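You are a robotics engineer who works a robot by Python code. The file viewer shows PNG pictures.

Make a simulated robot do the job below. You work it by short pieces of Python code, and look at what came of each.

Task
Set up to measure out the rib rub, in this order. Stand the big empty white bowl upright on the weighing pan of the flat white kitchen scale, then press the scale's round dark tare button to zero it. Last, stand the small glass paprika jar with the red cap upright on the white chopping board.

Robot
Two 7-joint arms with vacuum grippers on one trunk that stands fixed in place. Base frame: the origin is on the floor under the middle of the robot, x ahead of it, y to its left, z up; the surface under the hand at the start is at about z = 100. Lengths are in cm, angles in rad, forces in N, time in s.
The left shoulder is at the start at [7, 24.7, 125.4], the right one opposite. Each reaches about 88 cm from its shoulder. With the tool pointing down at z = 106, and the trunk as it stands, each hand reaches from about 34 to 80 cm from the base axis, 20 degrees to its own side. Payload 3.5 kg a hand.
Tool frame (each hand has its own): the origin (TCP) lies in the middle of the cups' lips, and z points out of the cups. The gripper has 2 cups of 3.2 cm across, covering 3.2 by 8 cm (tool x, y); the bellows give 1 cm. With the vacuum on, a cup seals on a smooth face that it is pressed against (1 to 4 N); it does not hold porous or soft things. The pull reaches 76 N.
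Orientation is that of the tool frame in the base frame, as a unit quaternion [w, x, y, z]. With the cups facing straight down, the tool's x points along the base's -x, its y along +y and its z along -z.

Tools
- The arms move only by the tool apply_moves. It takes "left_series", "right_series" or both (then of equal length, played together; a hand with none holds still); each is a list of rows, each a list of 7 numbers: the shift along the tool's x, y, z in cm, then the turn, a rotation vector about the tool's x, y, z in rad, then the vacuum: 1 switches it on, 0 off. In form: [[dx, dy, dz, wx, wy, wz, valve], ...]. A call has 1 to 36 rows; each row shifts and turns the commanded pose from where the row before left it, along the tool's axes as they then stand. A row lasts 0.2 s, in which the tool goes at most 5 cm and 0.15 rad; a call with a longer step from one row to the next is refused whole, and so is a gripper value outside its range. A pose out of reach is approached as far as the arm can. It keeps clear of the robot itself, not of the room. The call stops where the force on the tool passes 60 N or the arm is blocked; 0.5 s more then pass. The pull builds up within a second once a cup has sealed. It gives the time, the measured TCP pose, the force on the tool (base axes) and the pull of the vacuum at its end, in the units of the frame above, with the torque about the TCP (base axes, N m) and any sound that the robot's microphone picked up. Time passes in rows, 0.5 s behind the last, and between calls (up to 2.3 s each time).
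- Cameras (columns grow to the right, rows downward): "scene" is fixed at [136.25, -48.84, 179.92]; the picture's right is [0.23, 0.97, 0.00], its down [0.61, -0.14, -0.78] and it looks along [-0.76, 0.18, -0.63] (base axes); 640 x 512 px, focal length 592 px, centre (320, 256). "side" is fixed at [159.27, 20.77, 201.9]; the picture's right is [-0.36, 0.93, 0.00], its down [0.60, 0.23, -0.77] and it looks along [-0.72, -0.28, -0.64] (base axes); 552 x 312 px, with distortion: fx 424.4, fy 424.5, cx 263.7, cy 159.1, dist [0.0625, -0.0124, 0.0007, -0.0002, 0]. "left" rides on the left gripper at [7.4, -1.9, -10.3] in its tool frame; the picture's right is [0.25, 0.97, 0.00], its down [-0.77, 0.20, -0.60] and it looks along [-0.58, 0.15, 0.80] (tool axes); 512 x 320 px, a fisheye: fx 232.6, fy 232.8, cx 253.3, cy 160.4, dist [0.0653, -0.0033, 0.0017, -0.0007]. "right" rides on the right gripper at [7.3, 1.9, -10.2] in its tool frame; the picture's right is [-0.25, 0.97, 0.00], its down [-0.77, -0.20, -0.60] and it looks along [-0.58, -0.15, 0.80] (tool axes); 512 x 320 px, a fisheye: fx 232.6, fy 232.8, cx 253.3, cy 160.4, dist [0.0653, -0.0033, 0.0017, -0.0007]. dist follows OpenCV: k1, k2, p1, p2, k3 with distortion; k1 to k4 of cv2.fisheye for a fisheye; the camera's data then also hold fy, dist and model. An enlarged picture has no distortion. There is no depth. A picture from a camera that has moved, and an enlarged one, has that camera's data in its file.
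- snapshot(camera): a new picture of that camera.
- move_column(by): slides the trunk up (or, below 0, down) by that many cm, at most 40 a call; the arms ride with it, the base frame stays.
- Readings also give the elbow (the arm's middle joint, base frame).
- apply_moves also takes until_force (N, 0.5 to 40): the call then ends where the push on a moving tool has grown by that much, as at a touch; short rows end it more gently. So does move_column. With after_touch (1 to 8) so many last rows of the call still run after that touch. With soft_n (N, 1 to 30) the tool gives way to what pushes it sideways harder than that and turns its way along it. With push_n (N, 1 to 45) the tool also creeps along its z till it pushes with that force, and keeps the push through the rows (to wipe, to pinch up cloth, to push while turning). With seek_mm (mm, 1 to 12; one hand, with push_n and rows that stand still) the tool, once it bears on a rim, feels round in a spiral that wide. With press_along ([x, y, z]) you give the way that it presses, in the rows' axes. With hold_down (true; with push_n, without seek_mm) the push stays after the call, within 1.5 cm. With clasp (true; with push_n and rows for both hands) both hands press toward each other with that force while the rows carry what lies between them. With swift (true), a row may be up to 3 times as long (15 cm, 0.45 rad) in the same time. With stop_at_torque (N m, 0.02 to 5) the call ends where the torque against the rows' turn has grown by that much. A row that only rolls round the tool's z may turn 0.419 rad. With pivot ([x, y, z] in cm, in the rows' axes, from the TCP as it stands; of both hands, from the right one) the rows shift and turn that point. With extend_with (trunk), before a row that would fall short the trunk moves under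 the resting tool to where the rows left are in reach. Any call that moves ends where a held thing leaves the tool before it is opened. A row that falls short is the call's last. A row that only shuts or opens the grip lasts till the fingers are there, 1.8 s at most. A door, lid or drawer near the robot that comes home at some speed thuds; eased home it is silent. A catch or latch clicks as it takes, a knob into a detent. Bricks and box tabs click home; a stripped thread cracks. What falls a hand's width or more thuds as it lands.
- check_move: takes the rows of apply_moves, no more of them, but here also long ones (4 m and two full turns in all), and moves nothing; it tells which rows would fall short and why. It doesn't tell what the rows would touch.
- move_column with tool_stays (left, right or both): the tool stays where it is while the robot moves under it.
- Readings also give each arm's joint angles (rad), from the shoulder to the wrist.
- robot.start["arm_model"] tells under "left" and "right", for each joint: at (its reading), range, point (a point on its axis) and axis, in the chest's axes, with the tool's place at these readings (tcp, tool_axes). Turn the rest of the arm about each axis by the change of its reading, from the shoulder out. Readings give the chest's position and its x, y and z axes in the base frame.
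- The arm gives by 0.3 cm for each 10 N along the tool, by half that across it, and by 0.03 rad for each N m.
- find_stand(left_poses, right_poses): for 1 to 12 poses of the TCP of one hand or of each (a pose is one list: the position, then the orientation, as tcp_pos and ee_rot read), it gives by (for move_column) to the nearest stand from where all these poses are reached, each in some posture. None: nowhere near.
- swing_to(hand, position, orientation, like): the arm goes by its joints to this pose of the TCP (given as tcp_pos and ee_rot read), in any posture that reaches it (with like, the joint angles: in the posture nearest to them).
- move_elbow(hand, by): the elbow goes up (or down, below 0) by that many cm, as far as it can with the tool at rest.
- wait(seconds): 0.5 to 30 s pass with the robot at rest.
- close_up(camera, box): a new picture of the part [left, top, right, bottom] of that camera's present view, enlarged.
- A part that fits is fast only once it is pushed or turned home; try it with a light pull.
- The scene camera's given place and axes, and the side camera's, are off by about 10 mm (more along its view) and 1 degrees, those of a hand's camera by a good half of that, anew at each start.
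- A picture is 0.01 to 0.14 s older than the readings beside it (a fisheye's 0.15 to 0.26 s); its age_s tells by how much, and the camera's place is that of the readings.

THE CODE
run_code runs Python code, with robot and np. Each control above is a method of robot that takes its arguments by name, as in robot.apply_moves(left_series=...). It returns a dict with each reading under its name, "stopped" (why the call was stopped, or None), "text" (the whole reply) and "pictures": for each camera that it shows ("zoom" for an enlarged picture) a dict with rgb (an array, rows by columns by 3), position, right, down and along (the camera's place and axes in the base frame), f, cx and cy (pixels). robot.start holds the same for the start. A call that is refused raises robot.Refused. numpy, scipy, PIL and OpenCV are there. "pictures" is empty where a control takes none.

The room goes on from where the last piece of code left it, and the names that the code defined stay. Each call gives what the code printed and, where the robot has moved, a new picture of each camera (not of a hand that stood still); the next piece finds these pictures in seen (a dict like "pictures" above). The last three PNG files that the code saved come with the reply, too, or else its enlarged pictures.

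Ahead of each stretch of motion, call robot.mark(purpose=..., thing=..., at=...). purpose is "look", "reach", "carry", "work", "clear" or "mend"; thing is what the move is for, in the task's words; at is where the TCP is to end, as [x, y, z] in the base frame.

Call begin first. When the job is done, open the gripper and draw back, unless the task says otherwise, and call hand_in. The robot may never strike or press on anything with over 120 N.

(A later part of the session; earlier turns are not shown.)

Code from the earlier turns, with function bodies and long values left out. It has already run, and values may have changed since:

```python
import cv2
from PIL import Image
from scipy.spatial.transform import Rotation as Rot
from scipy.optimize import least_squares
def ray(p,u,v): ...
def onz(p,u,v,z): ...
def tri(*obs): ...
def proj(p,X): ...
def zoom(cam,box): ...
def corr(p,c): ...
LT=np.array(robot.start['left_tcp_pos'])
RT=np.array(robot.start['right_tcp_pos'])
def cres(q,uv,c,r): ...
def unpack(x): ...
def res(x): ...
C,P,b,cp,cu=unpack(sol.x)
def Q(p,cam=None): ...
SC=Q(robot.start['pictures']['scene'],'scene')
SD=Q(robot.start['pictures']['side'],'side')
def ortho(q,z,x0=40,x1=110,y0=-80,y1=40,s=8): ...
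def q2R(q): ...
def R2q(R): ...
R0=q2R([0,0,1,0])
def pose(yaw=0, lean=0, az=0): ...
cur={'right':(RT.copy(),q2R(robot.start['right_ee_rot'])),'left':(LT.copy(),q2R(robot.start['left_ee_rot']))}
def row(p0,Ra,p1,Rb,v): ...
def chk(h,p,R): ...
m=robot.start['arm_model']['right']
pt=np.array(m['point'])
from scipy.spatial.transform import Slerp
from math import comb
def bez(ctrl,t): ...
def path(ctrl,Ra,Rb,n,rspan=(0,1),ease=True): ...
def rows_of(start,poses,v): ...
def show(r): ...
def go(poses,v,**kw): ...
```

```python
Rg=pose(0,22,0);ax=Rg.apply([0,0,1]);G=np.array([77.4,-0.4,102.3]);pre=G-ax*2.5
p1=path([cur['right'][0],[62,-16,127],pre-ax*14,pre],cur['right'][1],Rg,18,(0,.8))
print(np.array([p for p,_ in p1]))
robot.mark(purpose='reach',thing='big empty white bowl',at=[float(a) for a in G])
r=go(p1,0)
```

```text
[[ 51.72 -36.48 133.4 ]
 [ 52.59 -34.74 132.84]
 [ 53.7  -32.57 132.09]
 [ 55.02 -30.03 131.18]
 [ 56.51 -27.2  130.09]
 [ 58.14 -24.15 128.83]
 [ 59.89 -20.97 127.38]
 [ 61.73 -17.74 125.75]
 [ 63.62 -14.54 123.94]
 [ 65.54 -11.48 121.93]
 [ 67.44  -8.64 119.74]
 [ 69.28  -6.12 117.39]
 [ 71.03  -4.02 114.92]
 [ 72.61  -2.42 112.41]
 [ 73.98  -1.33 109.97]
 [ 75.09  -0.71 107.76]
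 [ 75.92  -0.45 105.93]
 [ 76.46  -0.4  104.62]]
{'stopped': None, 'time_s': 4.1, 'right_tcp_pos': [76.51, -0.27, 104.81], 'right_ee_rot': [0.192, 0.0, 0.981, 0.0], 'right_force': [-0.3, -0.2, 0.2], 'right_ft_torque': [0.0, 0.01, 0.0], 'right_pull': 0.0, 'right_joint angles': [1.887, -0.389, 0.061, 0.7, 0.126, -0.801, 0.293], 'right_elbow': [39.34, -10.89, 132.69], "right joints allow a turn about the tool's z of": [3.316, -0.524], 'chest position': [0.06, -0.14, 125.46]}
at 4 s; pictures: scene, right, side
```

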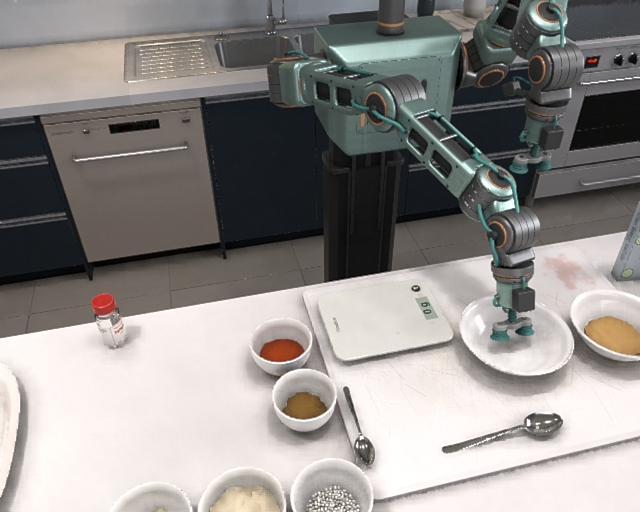

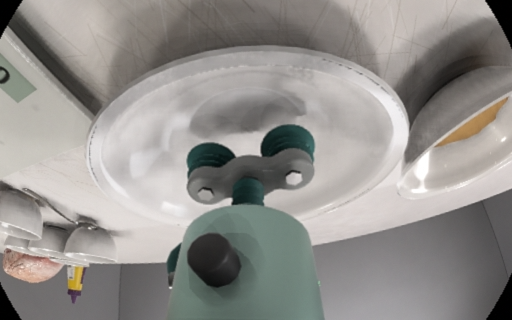

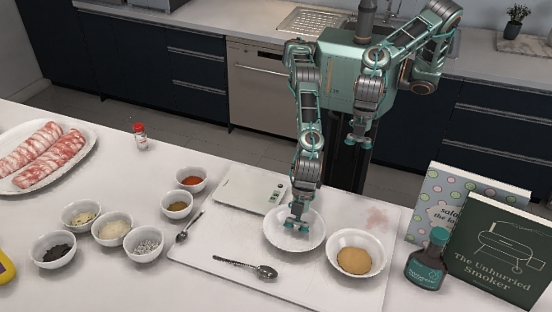

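```python
def circle(c,r,n=120):
    a=np.linspace(0,2*np.pi,n);return np.stack([c[0]+r*np.cos(a),c[1]+r*np.sin(a),np.full(n,c[2])],1)
def overlay(p,cam,curves,name,s=2):
    q=Q(p,cam);im=cv2.resize(p['rgb'],None,fx=s,fy=s,interpolation=cv2.INTER_CUBIC).copy()
    for cv in curves:
        for u,v in proj(q,cv):
            if abs(u)<5000 and abs(v)<5000: cv2.circle(im,(int(round(u*s)),int(round(v*s))),1,(0,0,255),-1)
    Image.fromarray(im).save(name)
cv=[circle(b[:3],b[3]),circle([77.6,-0.4,101.7],3.94,40)]
overlay(seen['right'],'right',cv,'a.png')
z=zoom('scene',[440,260,600,388]);overlay(z,'scene',cv,'b.png',1)
print(robot.check_move(right_series=[[0,0,1,0,0,0,0]]*4)['text'])
```

```text
every row is in reach
at 4 s; pictures: scene, side, a.png, b.png
```

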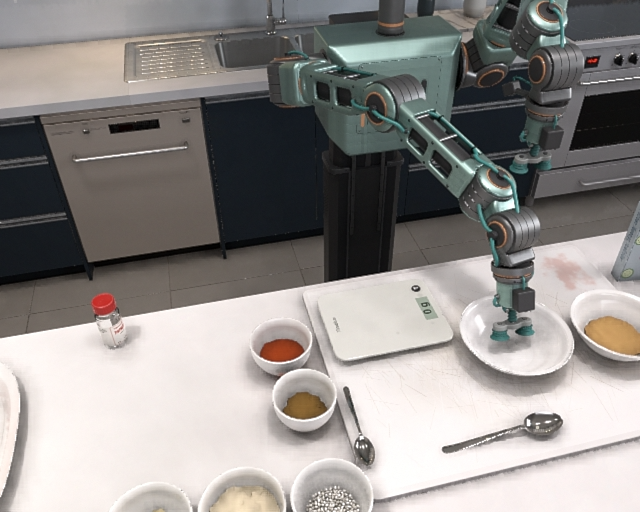

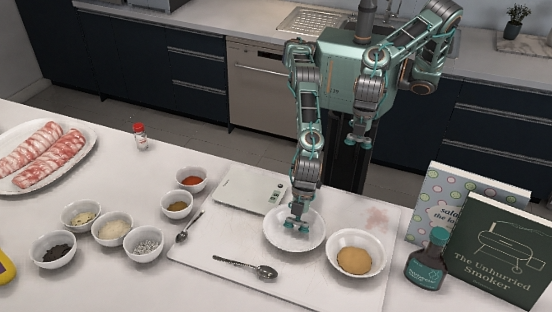

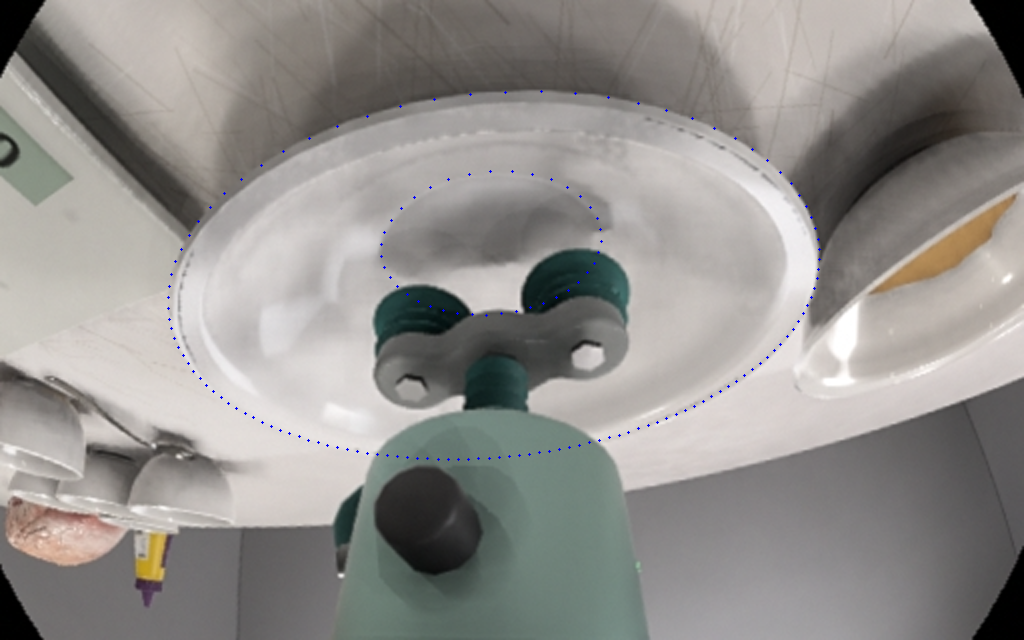

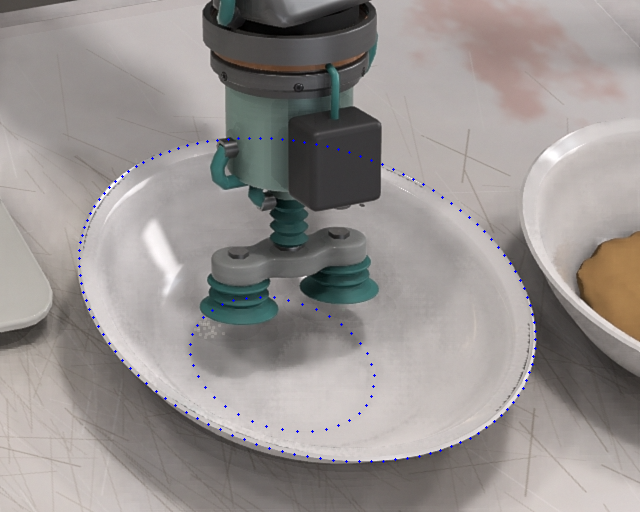

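```python
r=robot.apply_moves(right_series=[[0,0,0.45,0,0,0,0]]*8,until_force=4)
print(r['text'])
z=zoom('scene',[460,290,570,378])
```

```text
time_s: 6.5
left_tcp_pos: [54.81, 10.85, 124.34]
left_ee_rot: [0.0, -0.001, 1.0, -0.001]
left_force: [-0.2, 0.0, -0.2]
left_ft_torque: [0.01, 0.01, 0.0]
left_pull: 0.0
left_joint angles: [2.611, 0.021, 0.553, 1.553, 0.604, -1.056, -0.058]
left_elbow: [27.56, 23.58, 154.99]
right_tcp_pos: [77.67, -0.26, 101.86]
right_ee_rot: [0.192, 0.0, 0.981, -0.001]
right_force: [-0.2, -0.4, 2.7]
right_ft_torque: [0.01, 0.04, 0.03]
right_pull: 0.1
right_joint angles: [1.756, -0.391, 0.009, 0.532, 0.129, -0.846, 0.283]
right_elbow: [40.06, -11.2, 128.29]
right joints allow a turn about the tool's z of: [3.142, -4.014]
trunk travel left (down, up): [-74.9, 9.1]
chest position: [0.03, -0.14, 125.46]
chest axes: [[1.0, 0.0, 0.0], [0.0, 1.0, -0.0001], [0.0, 0.0001, 1.0]]
stopped in row 8 (right hand): the force on the tool changed by as much as was asked; the commanded pose now lies on the row's line, as far along as the tool got
at 6 s; pictures: scene, right, side, 051_zoom.png
```

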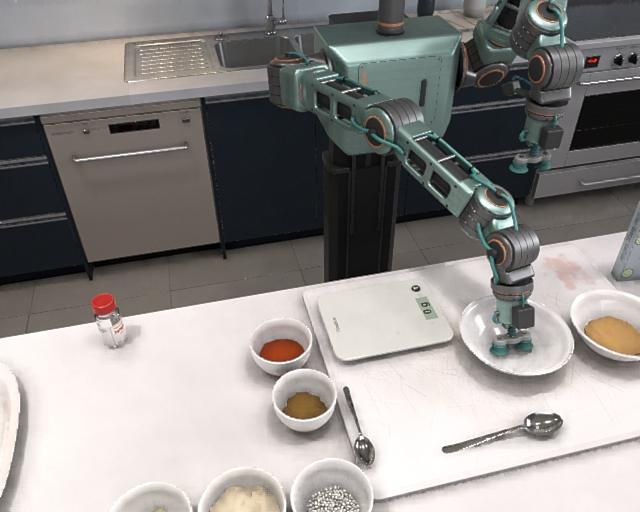

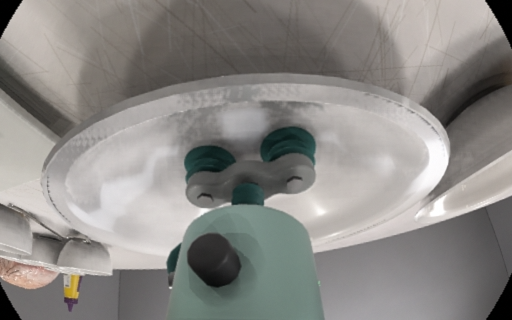

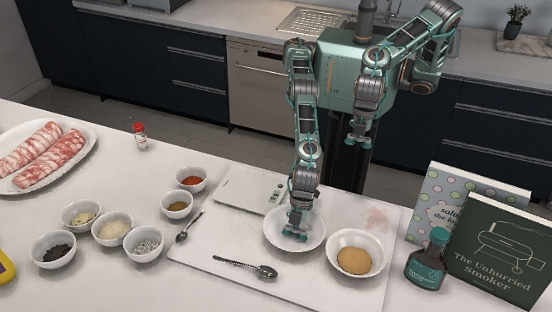

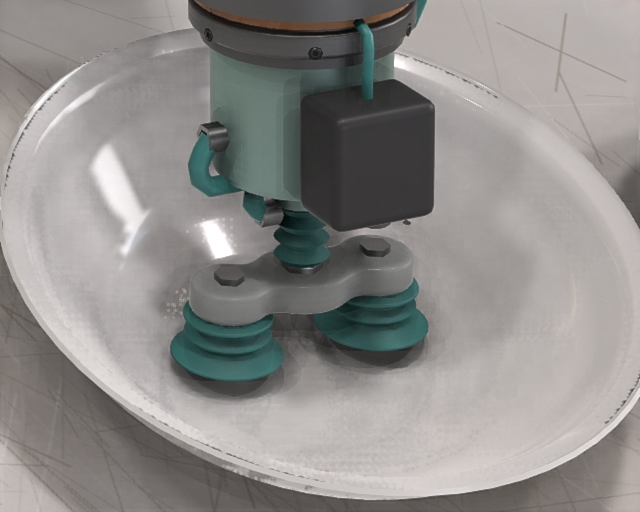

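```python
cur['right']=(np.array(r['right_tcp_pos']),Rg)
p0=cur['right'][0].copy()
robot.mark(purpose='reach',thing='big empty white bowl',at=[float(a) for a in p0+[0,0,-0.3]])
r=go([(p0+[0,0,-0.15],Rg)]+[(p0+[0,0,-0.3],Rg)]*3,1)
z=zoom('scene',[460,290,570,378]);z=zoom('side',[260,200,330,250])
```

```text
{'stopped': None, 'time_s': 7.4, 'right_tcp_pos': [77.67, -0.31, 101.84], 'right_ee_rot': [0.192, 0.0, 0.981, -0.001], 'right_force': [1.9, -0.8, 4.8], 'right_mean force': [2.05, 0.19, 5.1], 'right_ft_torque': [0.03, 0.07, 0.0], 'right_pull': 0.1, 'right_joint angles': [1.752, -0.391, 0.009, 0.532, 0.129, -0.843, 0.283], 'right_elbow': [40.11, -10.74, 128.28], "right joints allow a turn about the tool's z of": [3.142, -3.84], 'chest position': [0.01, -0.14, 125.46]}
at 7 s; pictures: scene, right, side, 054_zoom.png, 055_zoom.png
```

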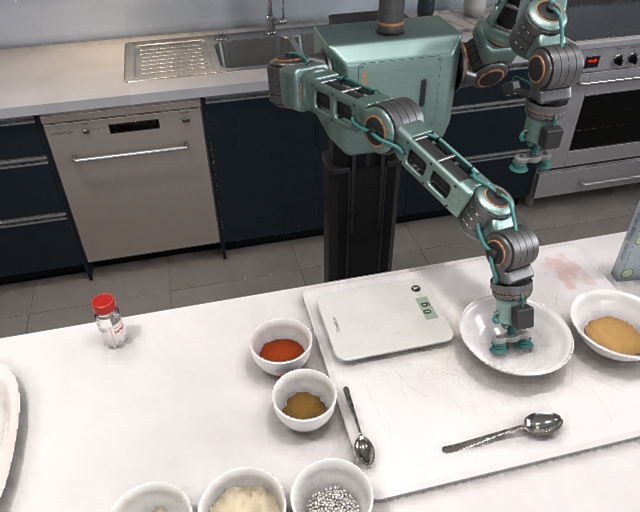

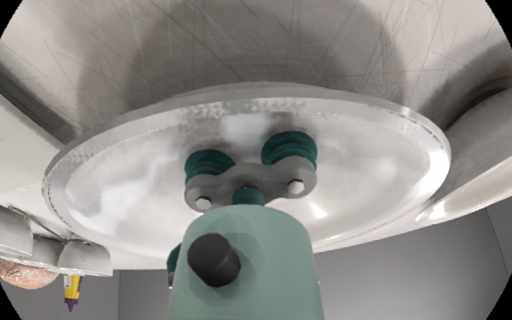

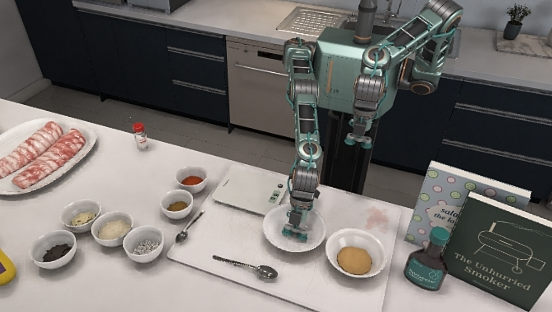

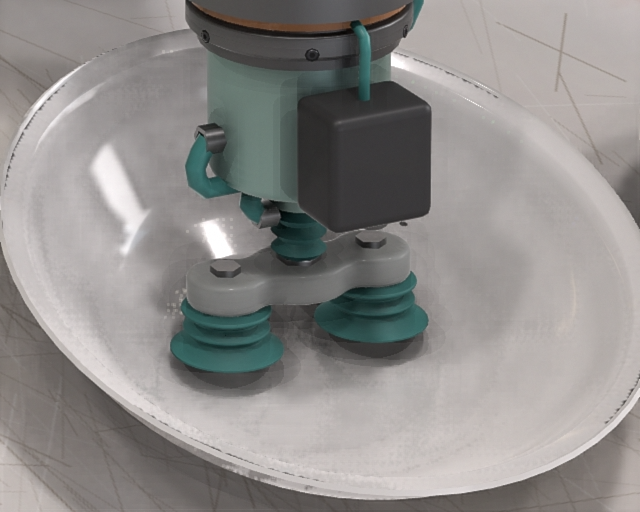

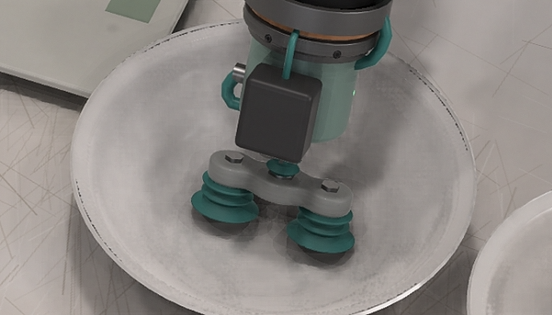

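```python
def fk(h,r):
    m=robot.start['arm_model'][h];q=np.array(r[h+'_joint angles'])-np.array(m['at'])
    p=np.array(m['tcp']);R=Rot.identity()
    for i in range(6,-1,-1):
        Ri=Rot.from_rotvec(np.array(m['axis'][i])/np.linalg.norm(m['axis'][i])*q[i]);c=np.array(m['point'][i])
        p=c+Ri.apply(p-c);R=Ri*R
    return p+np.array(r['chest position'])
print('fk',fk('right',r),cur['right'][0])
p0=cur['right'][0].copy();N=12
poses=[]
for i in range(1,N+1):
    u=i/N;u=0.5*u+0.5*(3*u*u-2*u**3);th=22*(1-u)
    poses.append((np.array([p0[0]+(69.8-p0[0])*u,p0[1]-0.1*u,p0[2]-1.6*(np.sin(np.radians(22))-np.sin(np.radians(th)))]),pose(0,th,0)))
t=robot.check_move(right_series=rows_of(cur['right'],poses,1))['text'];print(t)
if 'every row' in t:
    robot.mark(purpose='work',thing='big empty white bowl',at=[69.8,-0.4,101.5])
    r=go(poses,1,push_n=6)
    print(r['text']);print('fk',fk('right',r))
    z=zoom('scene',[430,255,590,383]);z2_=zoom('side',[250,170,350,240])
```

```text
fk [ 77.64  -0.41 101.89] [ 77.67  -0.26 101.56]
every row is in reach
{'stopped': None, 'time_s': 10.2, 'right_tcp_pos': [70.1, -0.46, 101.01], 'right_ee_rot': [0.009, -0.002, 1.0, 0.001], 'right_force': [4.1, -0.1, 8.6], 'right_ft_torque': [-0.01, -0.26, 0.05], 'right_pull': 75.1, 'right_joint angles': [1.819, -0.356, 0.126, 0.644, 0.089, -1.14, 0.29], 'right_elbow': [40.15, -11.77, 130.29], "right joints allow a turn about the tool's z of": [3.142, -4.014], 'chest position': [-0.12, 0.15, 125.28]}
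time_s: 10.2
left_tcp_pos: [54.77, 10.84, 124.36]
left_ee_rot: [0.0, -0.001, 1.0, 0.0]
left_force: [0.7, -0.5, 0.0]
left_ft_torque: [0.01, 0.0, 0.03]
left_pull: 0.0
left_joint angles: [2.611, 0.021, 0.553, 1.553, 0.604, -1.056, -0.058]
left_elbow: [27.21, 23.79, 154.7]
right_tcp_pos: [70.1, -0.46, 101.01]
right_ee_rot: [0.009, -0.002, 1.0, 0.001]
right_force: [4.1, -0.1, 8.6]
right_ft_torque: [-0.01, -0.26, 0.05]
right_pull: 75.1
right_joint angles: [1.819, -0.356, 0.126, 0.644, 0.089, -1.14, 0.29]
right_elbow: [40.15, -11.77, 130.29]
right joints allow a turn about the tool's z of: [3.142, -4.014]
trunk travel left (down, up): [-74.9, 9.1]
chest position: [-0.12, 0.15, 125.28]
chest axes: [[1.0, 0.0001, 0.0004], [-0.0001, 1.0, -0.0001], [-0.0004, 0.0001, 1.0]]
fk [ 69.97  -0.22 101.  ]
at 10 s; pictures: scene, right, side, 059_zoom.png, 060_zoom.png
```

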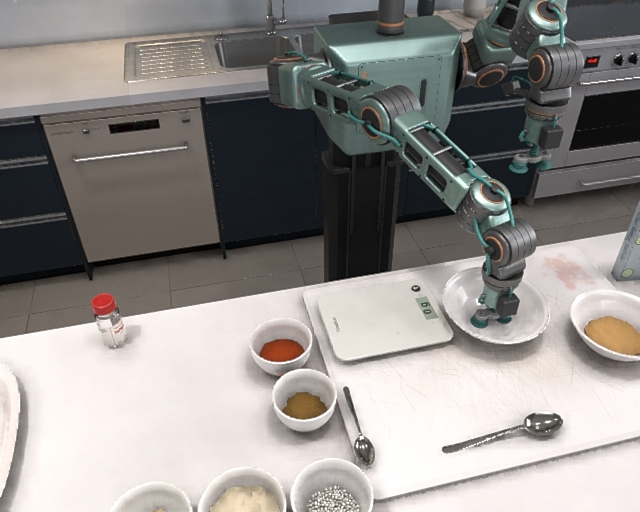

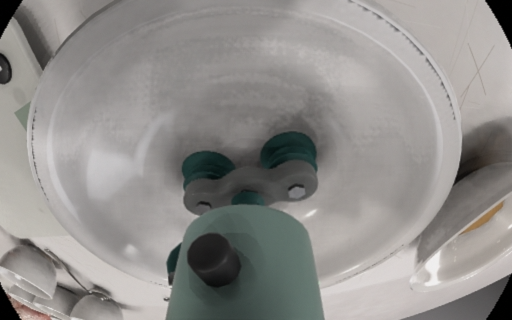

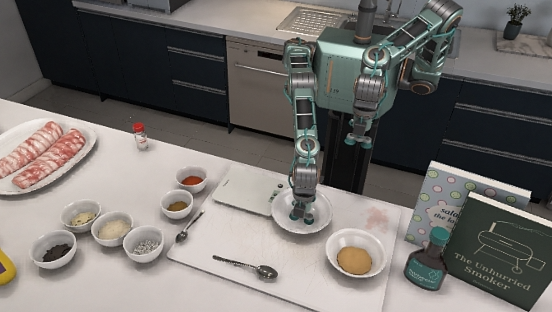

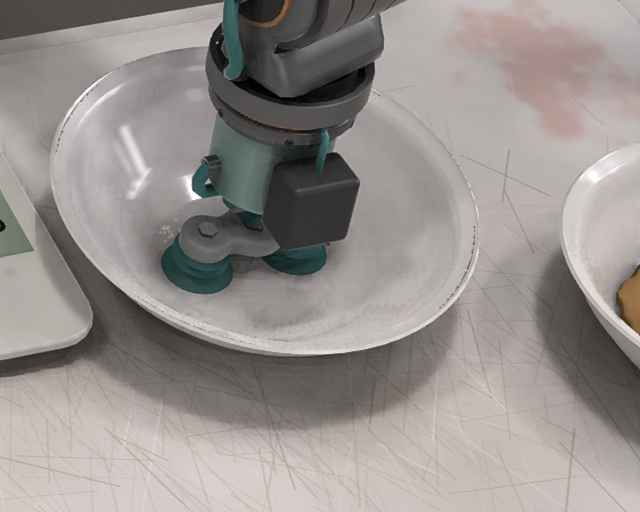

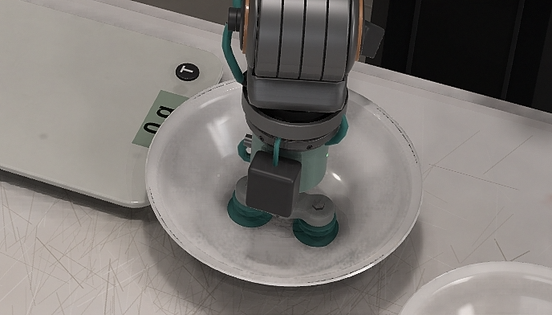

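```python
def cres3(q,uv,c,n,r):
    out=[]
    def g(u,v):
        o,d=ray(q,u,v);X=o+d*((c-o)@n)/(d@n);return np.linalg.norm(X-c)-r
    for u,v in uv:
        g0=g(u,v);out.append(g0/(np.hypot(g(u+.5,v)-g0,g(u,v+.5)-g0)*2))
    return out
def fitrim(obs,x0):
    def f(x):
        n=np.array([x[3],x[4],1]);n/=np.linalg.norm(n)
        return np.concatenate([cres3(q,uv,x[:3],n,b[3]) for q,uv in obs])
    s=least_squares(f,list(x0)+[0,0],loss='soft_l1');print('rim',s.x[:3],'tilt deg',np.degrees(s.x[3:]),'res',np.abs(s.fun).max());return s.x
x=fitrim([(Q(z,'scene'),[(50,175),(65,120),(110,72),(185,48),(400,108),(455,165),(479,235),(460,295),(410,337),(335,353)]),
(Q(z2_,'side'),[(145,175),(160,125),(200,90),(385,108),(415,150),(421,195),(395,250),(340,281),(285,285),(200,262),(160,220)])],[70,0,106.4])
print(x[:3]-np.array(r['right_tcp_pos']))
```

```text
rim [ 70.38  -0.59 106.75] tilt deg [3.47 0.85] res 3.570624996520027
[ 0.28 -0.13  5.74]
at 10 s; pictures: none, as the robot has not moved
```

```python
cur['right']=(np.array([69.9,-0.46,100.8]),R0)
p0=cur['right'][0];T=np.array([65.2,-22.1,104.9])
pp=path([p0,p0+[0,0,9],p0+[-1,-4,9.5],T+[0,0,5.5],T],R0,R0,15)
print(np.array([p for p,_ in pp]))
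t=robot.check_move(right_series=rows_of(cur['right'],pp,1))['text'];print(t)
if 'every row' in t:
    robot.mark(purpose='carry',thing='big empty white bowl',at=[65.2,-22.1,103.3])
    r=go(pp,1)
    z=zoom('scene',[300,235,460,363]);z2_=zoom('side',[195,145,295,215])
```

```text
[[ 69.9   -0.48 101.72]
 [ 69.87  -0.59 103.07]
 [ 69.78  -0.96 104.76]
 [ 69.56  -1.91 106.53]
 [ 69.18  -3.62 107.95]
 [ 68.69  -5.83 108.8 ]
 [ 68.15  -8.28 109.23]
 [ 67.61 -10.78 109.35]
 [ 67.08 -13.26 109.24]
 [ 66.57 -15.62 108.93]
 [ 66.11 -17.78 108.44]
 [ 65.72 -19.65 107.75]
 [ 65.41 -21.09 106.85]
 [ 65.24 -21.91 105.79]
 [ 65.2  -22.1  104.9 ]]
every row is in reach
{'stopped': None, 'time_s': 13.6, 'right_tcp_pos': [65.18, -22.17, 104.59], 'right_ee_rot': [-0.001, 0.002, 1.0, 0.002], 'right_force': [0.7, -0.6, -2.9], 'right_ft_torque': [0.02, 0.14, -0.01], 'right_pull': 75.6, 'right_joint angles': [2.183, -0.038, 0.016, 1.33, -0.017, -0.853, 0.058], 'right_elbow': [38.27, -23.09, 143.32], "right joints allow a turn about the tool's z of": [3.84, -3.84], 'chest position': [0.01, 0.03, 125.38]}
at 14 s; pictures: scene, right, side, 064_zoom.png, 065_zoom.png
```

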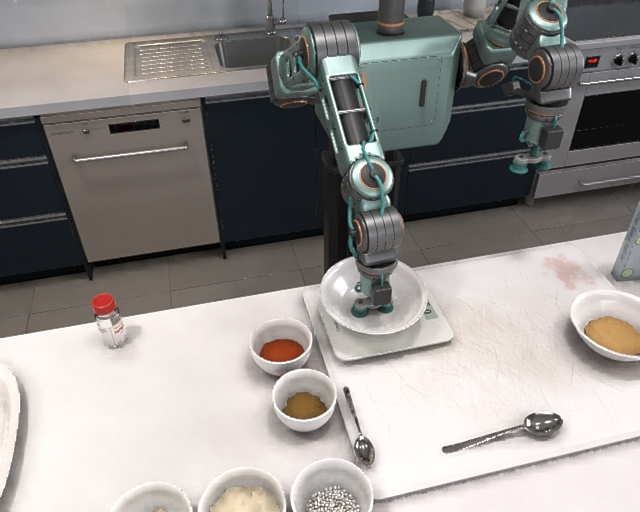

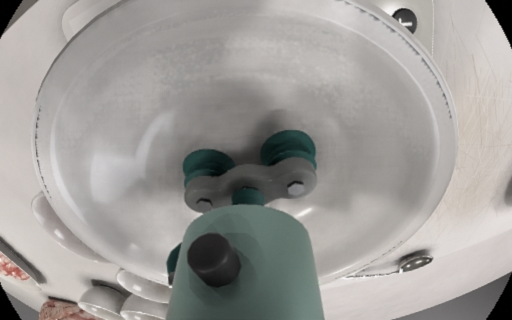

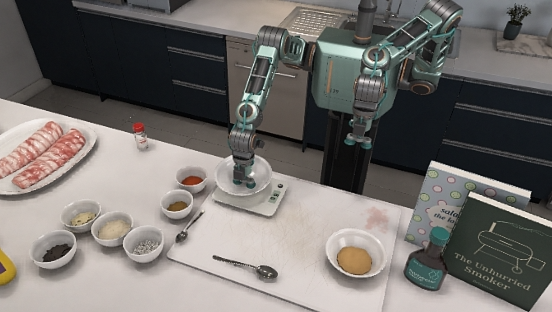

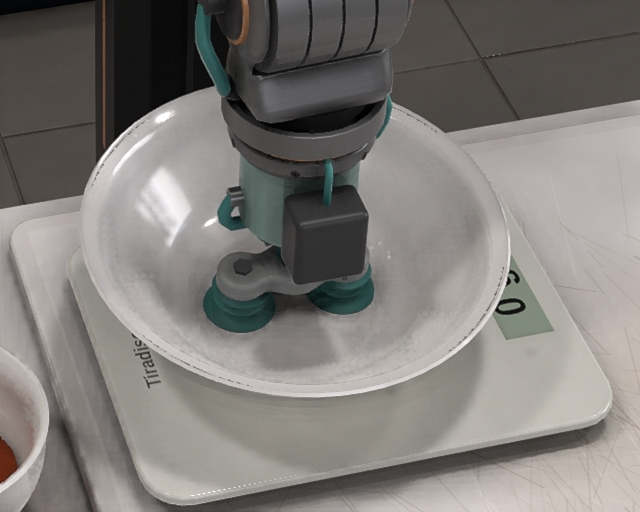

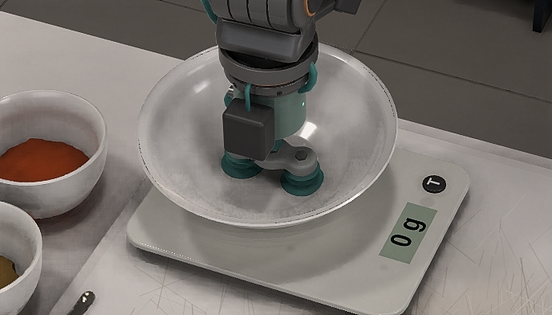

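```python
x=fitrim([(Q(z,'scene'),[(80,215),(95,165),(140,116),(205,88),(420,118),(480,168),(510,240),(490,315),(430,369),(330,396),(220,380),(120,312)]),
(Q(z2_,'side'),[(137,140),(150,97),(195,56),(345,55),(385,88),(398,130),(378,180),(330,213),(270,227),(200,216),(155,182)])],[65,-22,110])
print(x[:3]-np.array(r['right_tcp_pos']))
assert np.linalg.norm(x[:2]-[65.2,-22.2])<0.8
r=robot.apply_moves(right_series=[[0,0,0.3,0,0,0,1]]*9,until_force=4.5);show(r)
```

```text
rim [ 65.43 -22.26 109.93] tilt deg [5.13 0.82] res 2.7874763720739093
[ 0.25 -0.09  5.34]
{'stopped': "stopped in row 7 (right hand): the force on the tool changed by as much as was asked; the commanded pose now lies on the row's line, as far along as the tool got", 'time_s': 15.5, 'right_tcp_pos': [65.28, -22.22, 103.38], 'right_ee_rot': [0.002, 0.002, 1.0, 0.002], 'right_force': [0.8, 0.3, -2.0], 'right_ft_torque': [0.0, 0.06, 0.02], 'right_pull': 75.6, 'right_joint angles': [2.157, -0.04, 0.016, 1.325, -0.017, -0.827, 0.058], 'right_elbow': [38.41, -23.24, 142.42], "right joints allow a turn about the tool's z of": [3.84, -3.84], 'chest position': [-0.02, 0.04, 125.38]}
time_s: 15.5
left_tcp_pos: [54.83, 10.83, 124.33]
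left_ee_rot: [-0.001, -0.001, 1.0, 0.0]
left_force: [0.2, -0.7, -0.4]
left_ft_torque: [0.01, 0.06, 0.01]
left_pull: 0.1
left_joint angles: [2.611, 0.021, 0.553, 1.553, 0.604, -1.056, -0.058]
left_elbow: [27.43, 23.51, 154.65]
right_tcp_pos: [65.28, -22.22, 103.38]
right_ee_rot: [0.002, 0.002, 1.0, 0.002]
right_force: [0.8, 0.3, -2.0]
right_ft_torque: [0.0, 0.06, 0.02]
right_pull: 75.6
right_joint angles: [2.157, -0.04, 0.016, 1.325, -0.017, -0.827, 0.058]
right_elbow: [38.41, -23.24, 142.42]
right joints allow a turn about the tool's z of: [3.84, -3.84]
trunk travel left (down, up): [-74.9, 9.1]
chest position: [-0.02, 0.04, 125.38]
chest axes: [[1.0, 0.0, -0.0002], [0.0, 1.0, 0.0], [0.0002, 0.0, 1.0]]
stopped in row 7 (right hand): the force on the tool changed by as much as was asked; the commanded pose now lies on the row's line, as far along as the tool got
at 15 s; pictures: scene, right, side
```

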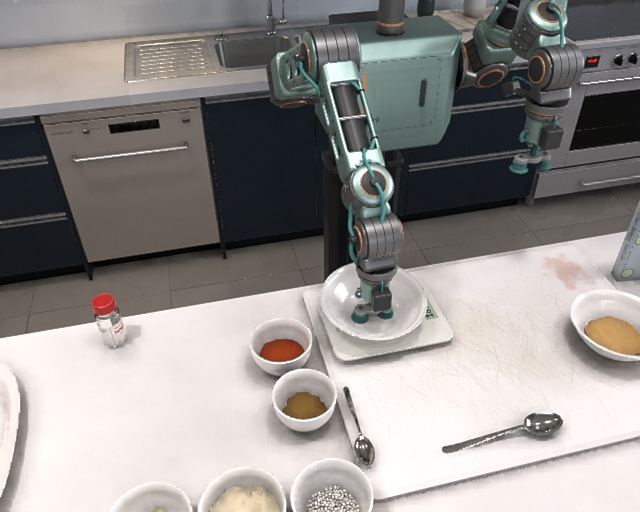

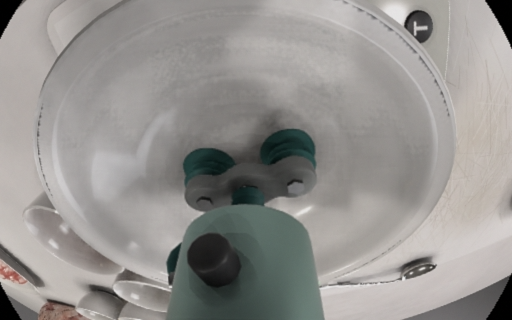

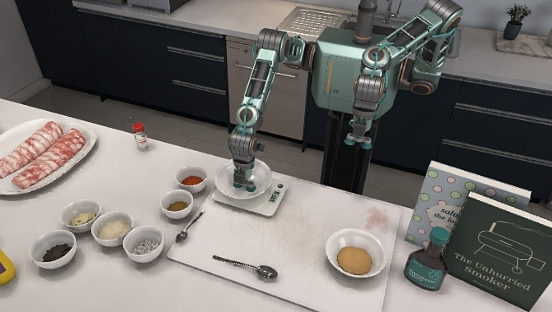

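```python
p0=np.array(r['right_tcp_pos']);cur['right']=(p0,R0)
robot.mark(purpose='carry',thing='big empty white bowl',at=[65.3,-22.2,103.0])
r=go([(p0+[0,0,-0.25],pose(0,2.5,0)),(p0+[0,0,-0.5],pose(0,4.5,0)),(p0+[0,0,-0.5],pose(0,4.5,0))],1)
z=zoom('scene',[300,240,460,368]);z2_=zoom('side',[195,148,295,218])
```

```text
{'stopped': None, 'time_s': 16.3, 'right_tcp_pos': [65.02, -22.13, 102.98], 'right_ee_rot': [0.041, 0.002, 0.999, 0.002], 'right_force': [-0.3, 0.1, 3.3], 'right_ft_torque': [0.08, 0.1, 0.0], 'right_pull': 75.6, 'right_joint angles': [2.187, -0.042, 0.016, 1.405, -0.016, -0.7, 0.058], 'right_elbow': [37.73, -22.89, 143.5], "right joints allow a turn about the tool's z of": [3.84, -3.491], 'chest position': [-0.08, 0.03, 125.32]}
at 16 s; pictures: scene, right, side, 070_zoom.png, 071_zoom.png
```

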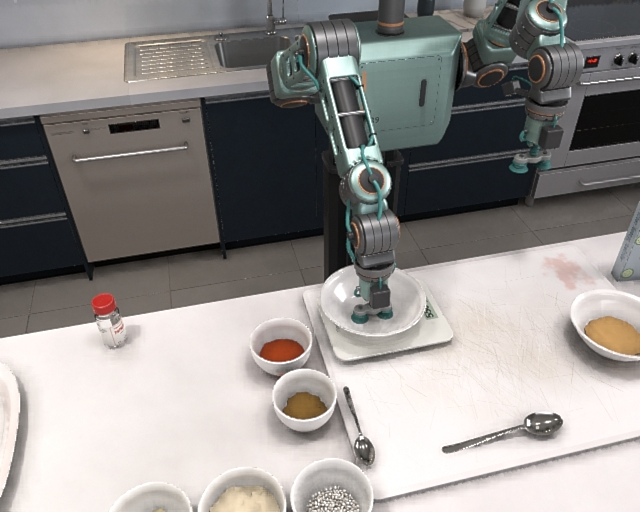

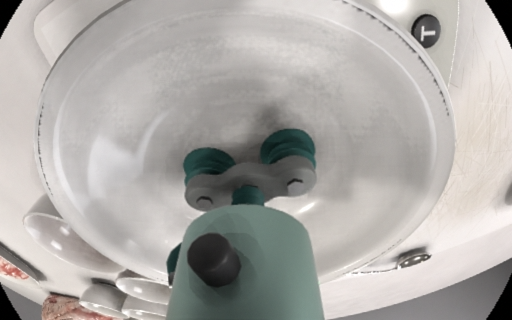

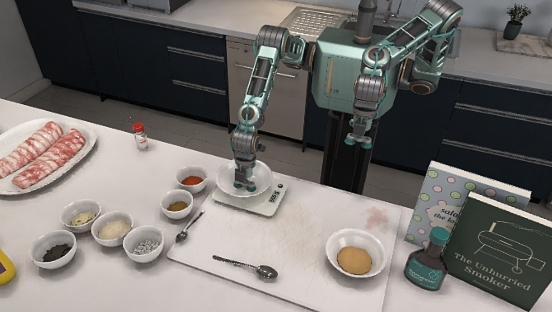

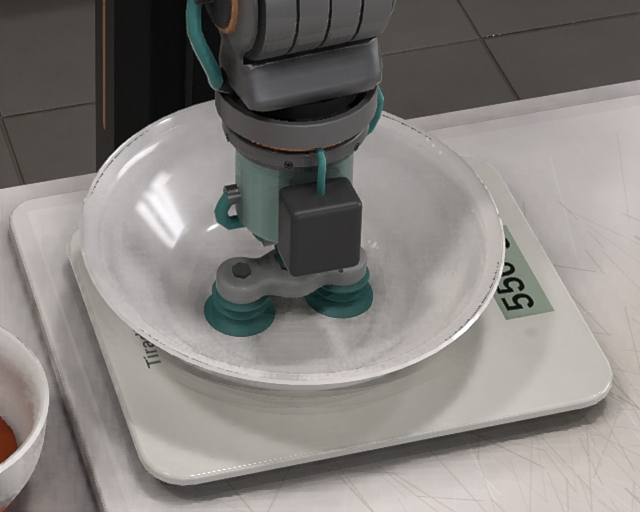

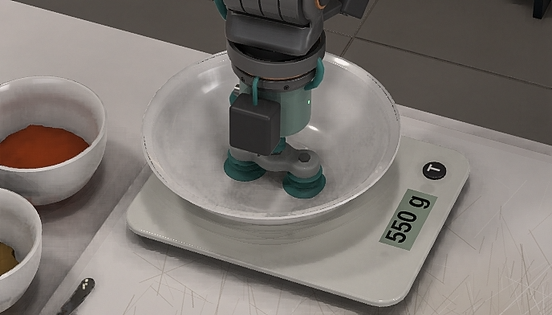

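```python
cur['right']=(np.array([65.1,-22.15,102.9]),pose(0,4.5,0))
p0,Ra=cur['right'];Rb=pose(0,12,90)
edge=P['btn']+[0,-0.2,0]
Tb=edge-Rb.apply([0,-4,0]);preb=Tb+[0,0,1.6]
pp=path([p0,p0+[0,0,13],p0+[-1,2,14],preb+[0,0,12],preb+[0,0,9],preb],Ra,Rb,15,(0.15,0.8))
a=np.linspace(0,2*np.pi,24);lips=np.concatenate([np.stack([1.64*np.cos(a),s*2.4+1.64*np.sin(a),0*a],1) for s in(-1,1)])
rim=circle([65.05,-22.2,108.5],9.46,200)
for p,R in pp:
    L=p+R.apply(lips);print(p,round(np.linalg.norm(L[:,None]-rim[None],axis=2).min(),1))
t=robot.check_move(right_series=rows_of(cur['right'],pp,0))['text'];print(t,Tb)
if 'every row' in t:
    robot.mark(purpose='clear',thing='big empty white bowl',at=[float(v) for v in p0])
    r=go([(p0,Ra)]*2,0)
    assert r['right_pull']<3
    robot.mark(purpose='reach',thing='tare button',at=[float(v) for v in preb])
    r=go(pp,0)
    z=zoom('scene',[370,250,470,330]);z2_=zoom('side',[245,160,325,215]);z3_=zoom('right',[130,70,290,200])
```

```text
[ 65.1  -22.14 103.92] 7.0
[ 65.08 -22.11 105.42] 6.2
[ 65.03 -21.99 107.33] 5.3
[ 64.89 -21.67 109.55] 5.0
[ 64.57 -20.9  111.91] 5.4
[ 63.96 -19.36 114.01] 6.3
[ 63.06 -17.06 115.32] 7.1
[ 62.07 -14.44 115.77] 7.3
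[ 61.09 -11.85 115.41] 6.4
[ 60.26  -9.63 114.16] 4.9
[ 59.77  -8.3  112.12] 3.3
[ 59.58  -7.8  109.94] 2.3
[ 59.53  -7.66 108.03] 2.7
[ 59.52  -7.64 106.53] 3.6
[ 59.52  -7.63 105.51] 4.5
every row is in reach [ 59.52  -7.63 103.91]
{'stopped': None, 'time_s': 17.4, 'right_tcp_pos': [65.02, -22.13, 102.93], 'right_ee_rot': [0.041, 0.002, 0.999, 0.002], 'right_force': [-0.3, -1.0, 4.1], 'right_mean force': [0.39, -0.09, 3.67], 'right_ft_torque': [0.02, 0.06, 0.0], 'right_pull': 0.0, 'right_joint angles': [2.187, -0.042, 0.016, 1.405, -0.016, -0.698, 0.058], 'right_elbow': [37.73, -22.89, 143.5], "right joints allow a turn about the tool's z of": [3.84, -3.491], 'chest position': [-0.06, 0.03, 125.31]}
{'stopped': None, 'time_s': 20.8, 'right_tcp_pos': [59.56, -7.64, 105.43], 'right_ee_rot': [0.0, -0.002, 0.995, 0.104], 'right_force': [-0.2, -0.7, 0.9], 'right_ft_torque': [0.03, -0.01, 0.04], 'right_pull': 0.1, 'right_joint angles': [2.267, -0.07, 0.281, 1.527, -0.044, -0.703, 0.257], 'right_elbow': [36.19, -21.31, 145.92], "right joints allow a turn about the tool's z of": [3.491, -2.094], 'chest position': [0.09, 0.02, 125.41]}
at 21 s; pictures: scene, right, side, 076_zoom.png, 077_zoom.png, 078_zoom.png
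```

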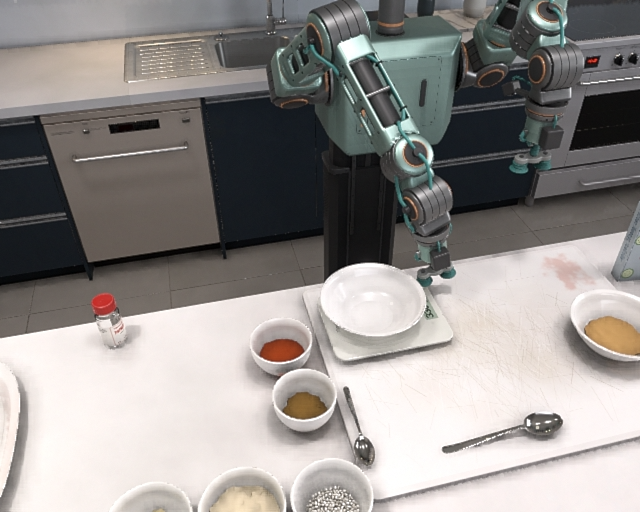

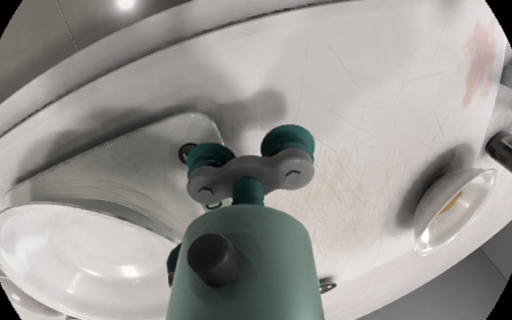

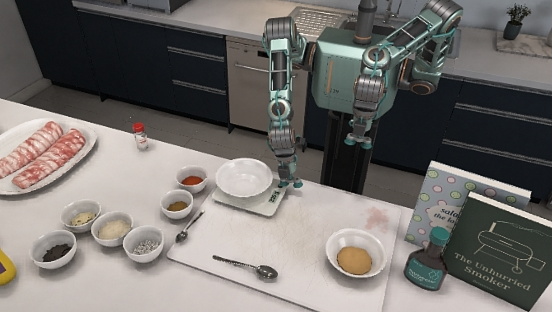

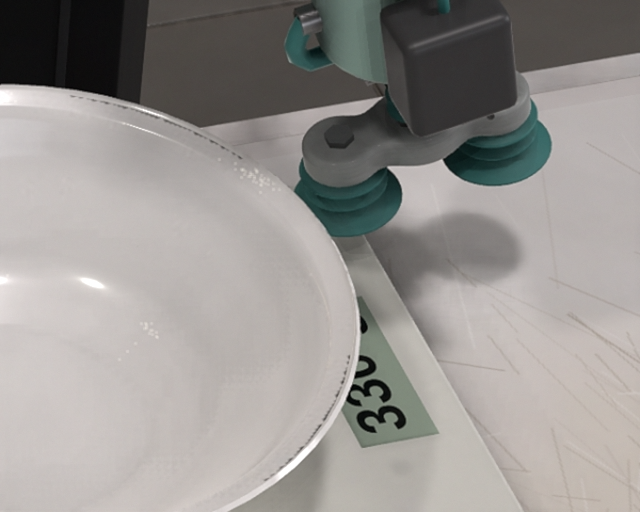

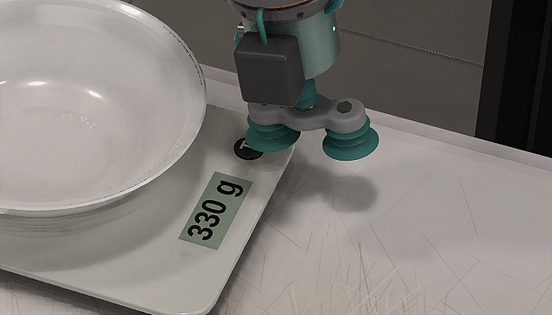

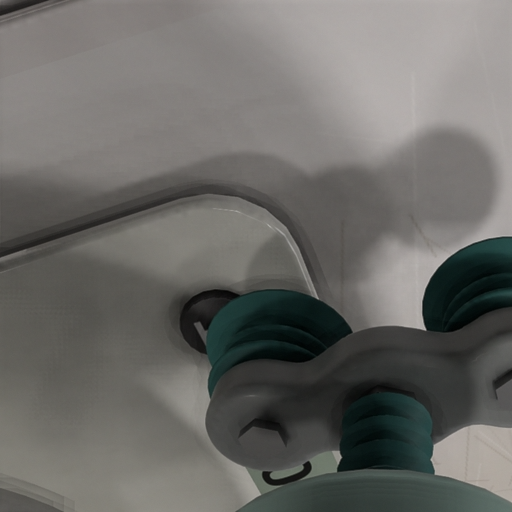

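```python
tp=np.array(r['right_tcp_pos']);Rm=q2R(r['right_ee_rot'])
e=tp+Rm.apply([0,-4,0]);print(e,P['btn'])
cv=[circle(P['btn'],0.92,30),tp+Rm.apply(lips),np.array([[e[0],e[1],103.08]])]
overlay(z3_,'right',cv,'a.png',2);overlay(z2_,'side',cv,'b.png',2)
```

```text
[ 59.58 -11.55 104.6 ] [ 59.52 -11.35 103.08]
at 21 s; pictures: a.png, b.png
```

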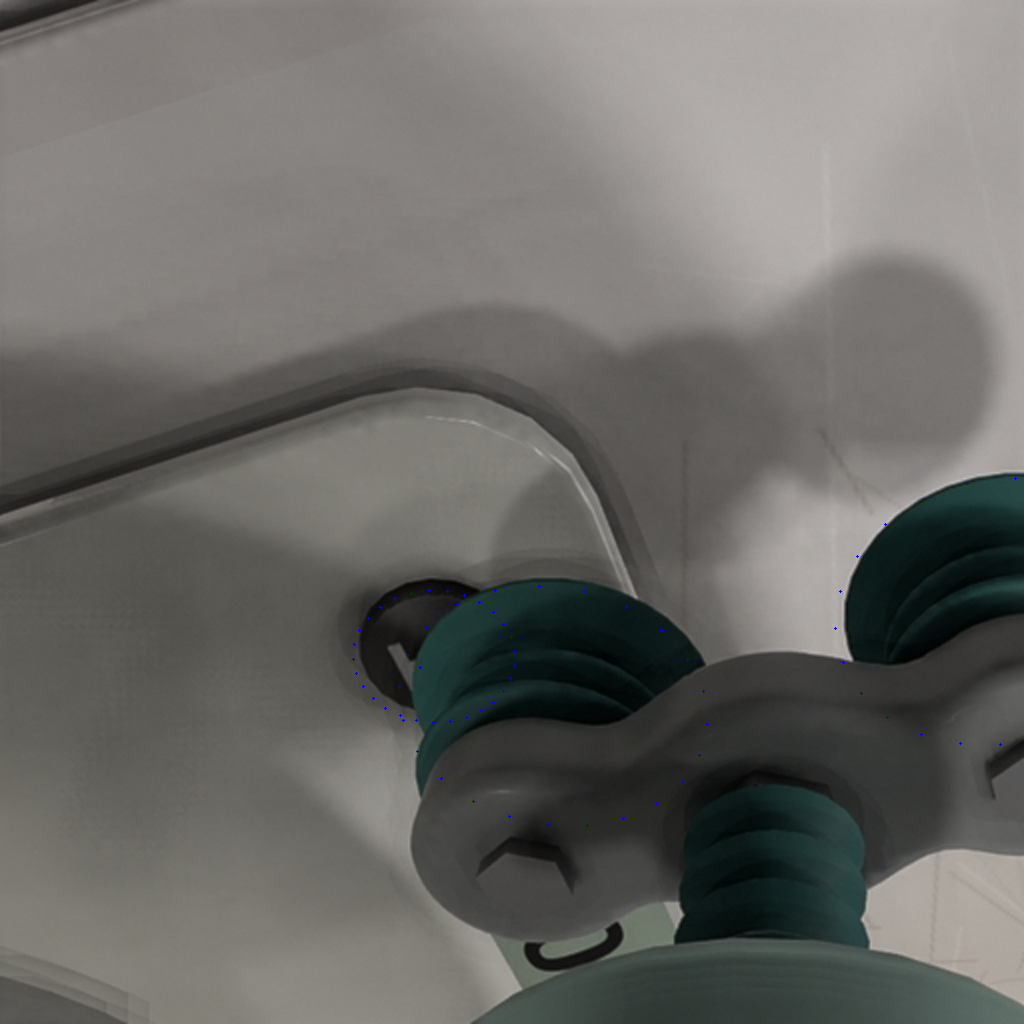

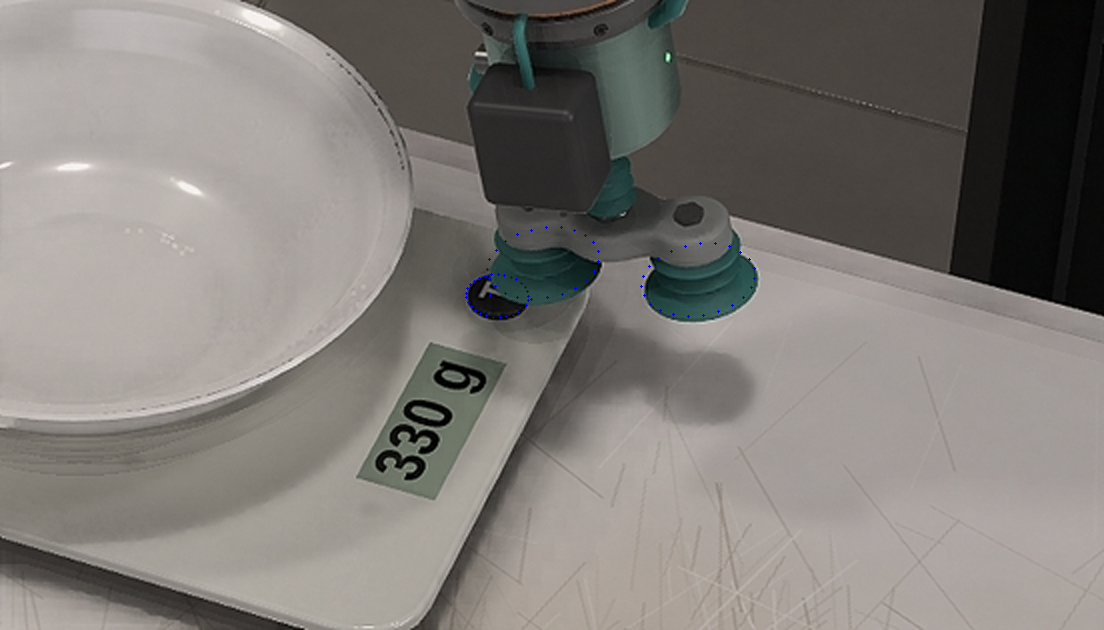

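```python
dn=Rb.inv().apply([0,0,-1.0])
rows=[[*map(float,dn*0.3),0,0,0,0]]*11+[[0,0,0,0,0,0,0]]+[[*map(float,-dn*1.2),0,0,0,0]]*2
robot.mark(purpose='work',thing='tare button',at=[59.5,-7.6,103.6])
r=robot.apply_moves(right_series=rows,until_force=7,after_touch=3);show(r)
z2_=zoom('side',[205,150,315,220])
```

```text
{'stopped': None, 'time_s': 24.6, 'right_tcp_pos': [59.7, -7.53, 104.49], 'right_ee_rot': [0.0, -0.002, 0.994, 0.105], 'right_force': [0.2, 0.4, 0.6], 'right_ft_torque': [0.0, 0.01, 0.0], 'right_pull': 0.0, 'right_joint angles': [2.25, -0.073, 0.279, 1.524, -0.042, -0.688, 0.253], 'right_elbow': [36.46, -21.43, 145.59], "right joints allow a turn about the tool's z of": [3.491, -2.094], 'chest position': [0.07, 0.02, 125.41]}
at 25 s; pictures: scene, right, side, 081_zoom.png
```

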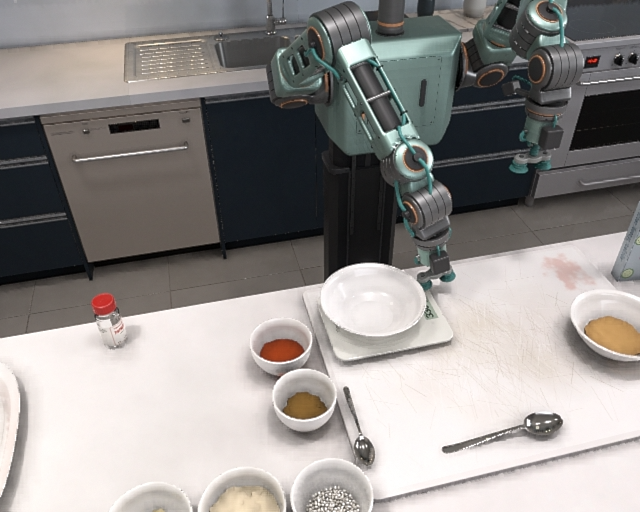

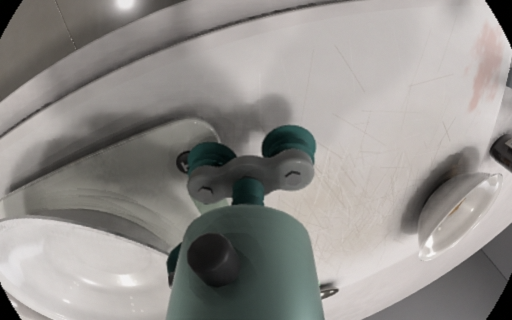

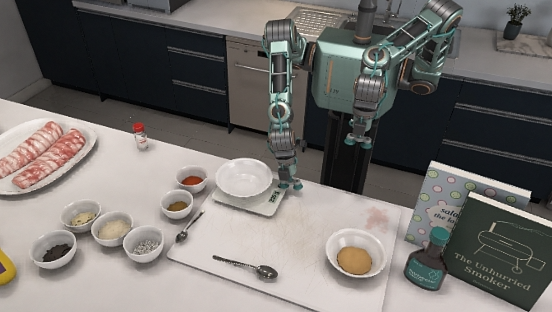

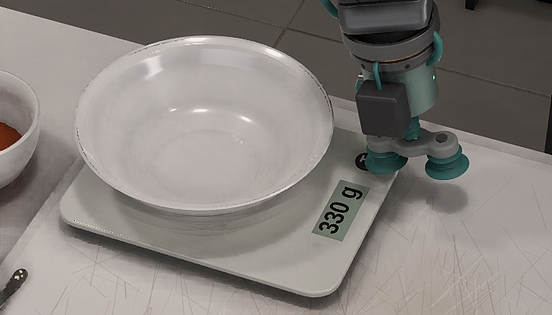

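```python
print(r['text'])
s=robot.snapshot(camera='side');print(s['text'])
z2_=zoom('side',[250,165,320,210]);z3_=zoom('right',[140,100,260,210])
```

```text
time_s: 24.6
left_tcp_pos: [54.82, 10.84, 124.35]
left_ee_rot: [0.0, -0.001, 1.0, 0.0]
left_force: [0.1, -0.4, 0.2]
left_ft_torque: [-0.03, 0.02, 0.0]
left_pull: 0.0
left_joint angles: [2.613, 0.021, 0.553, 1.553, 0.604, -1.056, -0.058]
left_elbow: [27.27, 23.95, 154.47]
right_tcp_pos: [59.7, -7.53, 104.49]
right_ee_rot: [0.0, -0.002, 0.994, 0.105]
right_force: [0.2, 0.4, 0.6]
right_ft_torque: [0.0, 0.01, 0.0]
right_pull: 0.0
right_joint angles: [2.25, -0.073, 0.279, 1.524, -0.042, -0.688, 0.253]
right_elbow: [36.46, -21.43, 145.59]
right joints allow a turn about the tool's z of: [3.491, -2.094]
trunk travel left (down, up): [-74.9, 9.1]
chest position: [0.07, 0.02, 125.41]
chest axes: [[1.0, 0.0, -0.0001], [0.0, 1.0, 0.0], [0.0001, 0.0, 1.0]]
heard: click
taken
at 25 s; pictures: 084_zoom.png, 085_zoom.png
```

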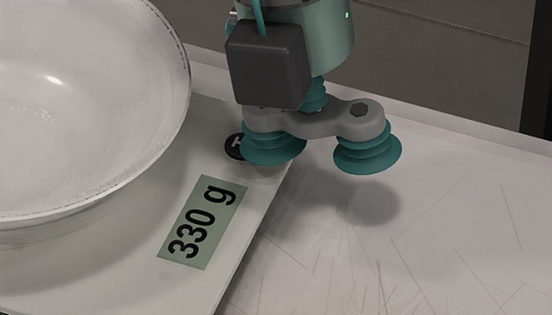

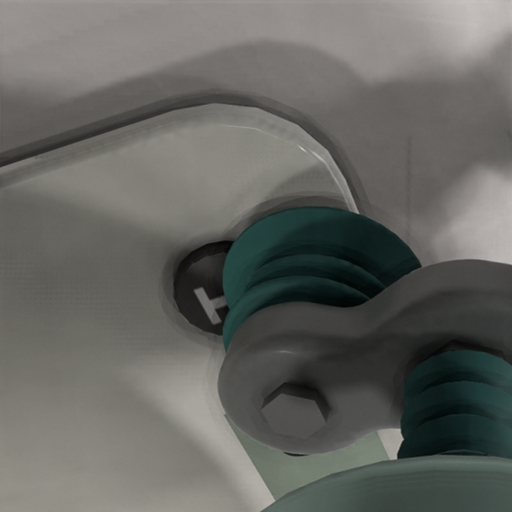

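```python
w=robot.wait(seconds=1.5);show(w)
z2_=zoom('side',[205,150,315,220])
```

```text
{'stopped': None, 'time_s': 26.1, 'right_tcp_pos': [59.73, -7.55, 104.48], 'right_ee_rot': [0.0, -0.002, 0.995, 0.104], 'right_force': [0.3, 0.4, -0.1], 'right_mean force': [-0.09, 0.16, -0.1], 'right_ft_torque': [0.01, -0.01, -0.01], 'right_pull': 0.0, 'right_joint angles': [2.25, -0.073, 0.279, 1.522, -0.042, -0.689, 0.253], 'right_elbow': [36.64, -21.29, 145.08], 'chest position': [0.08, 0.02, 125.41]}
at 26 s; pictures: scene, side, 087_zoom.png
```

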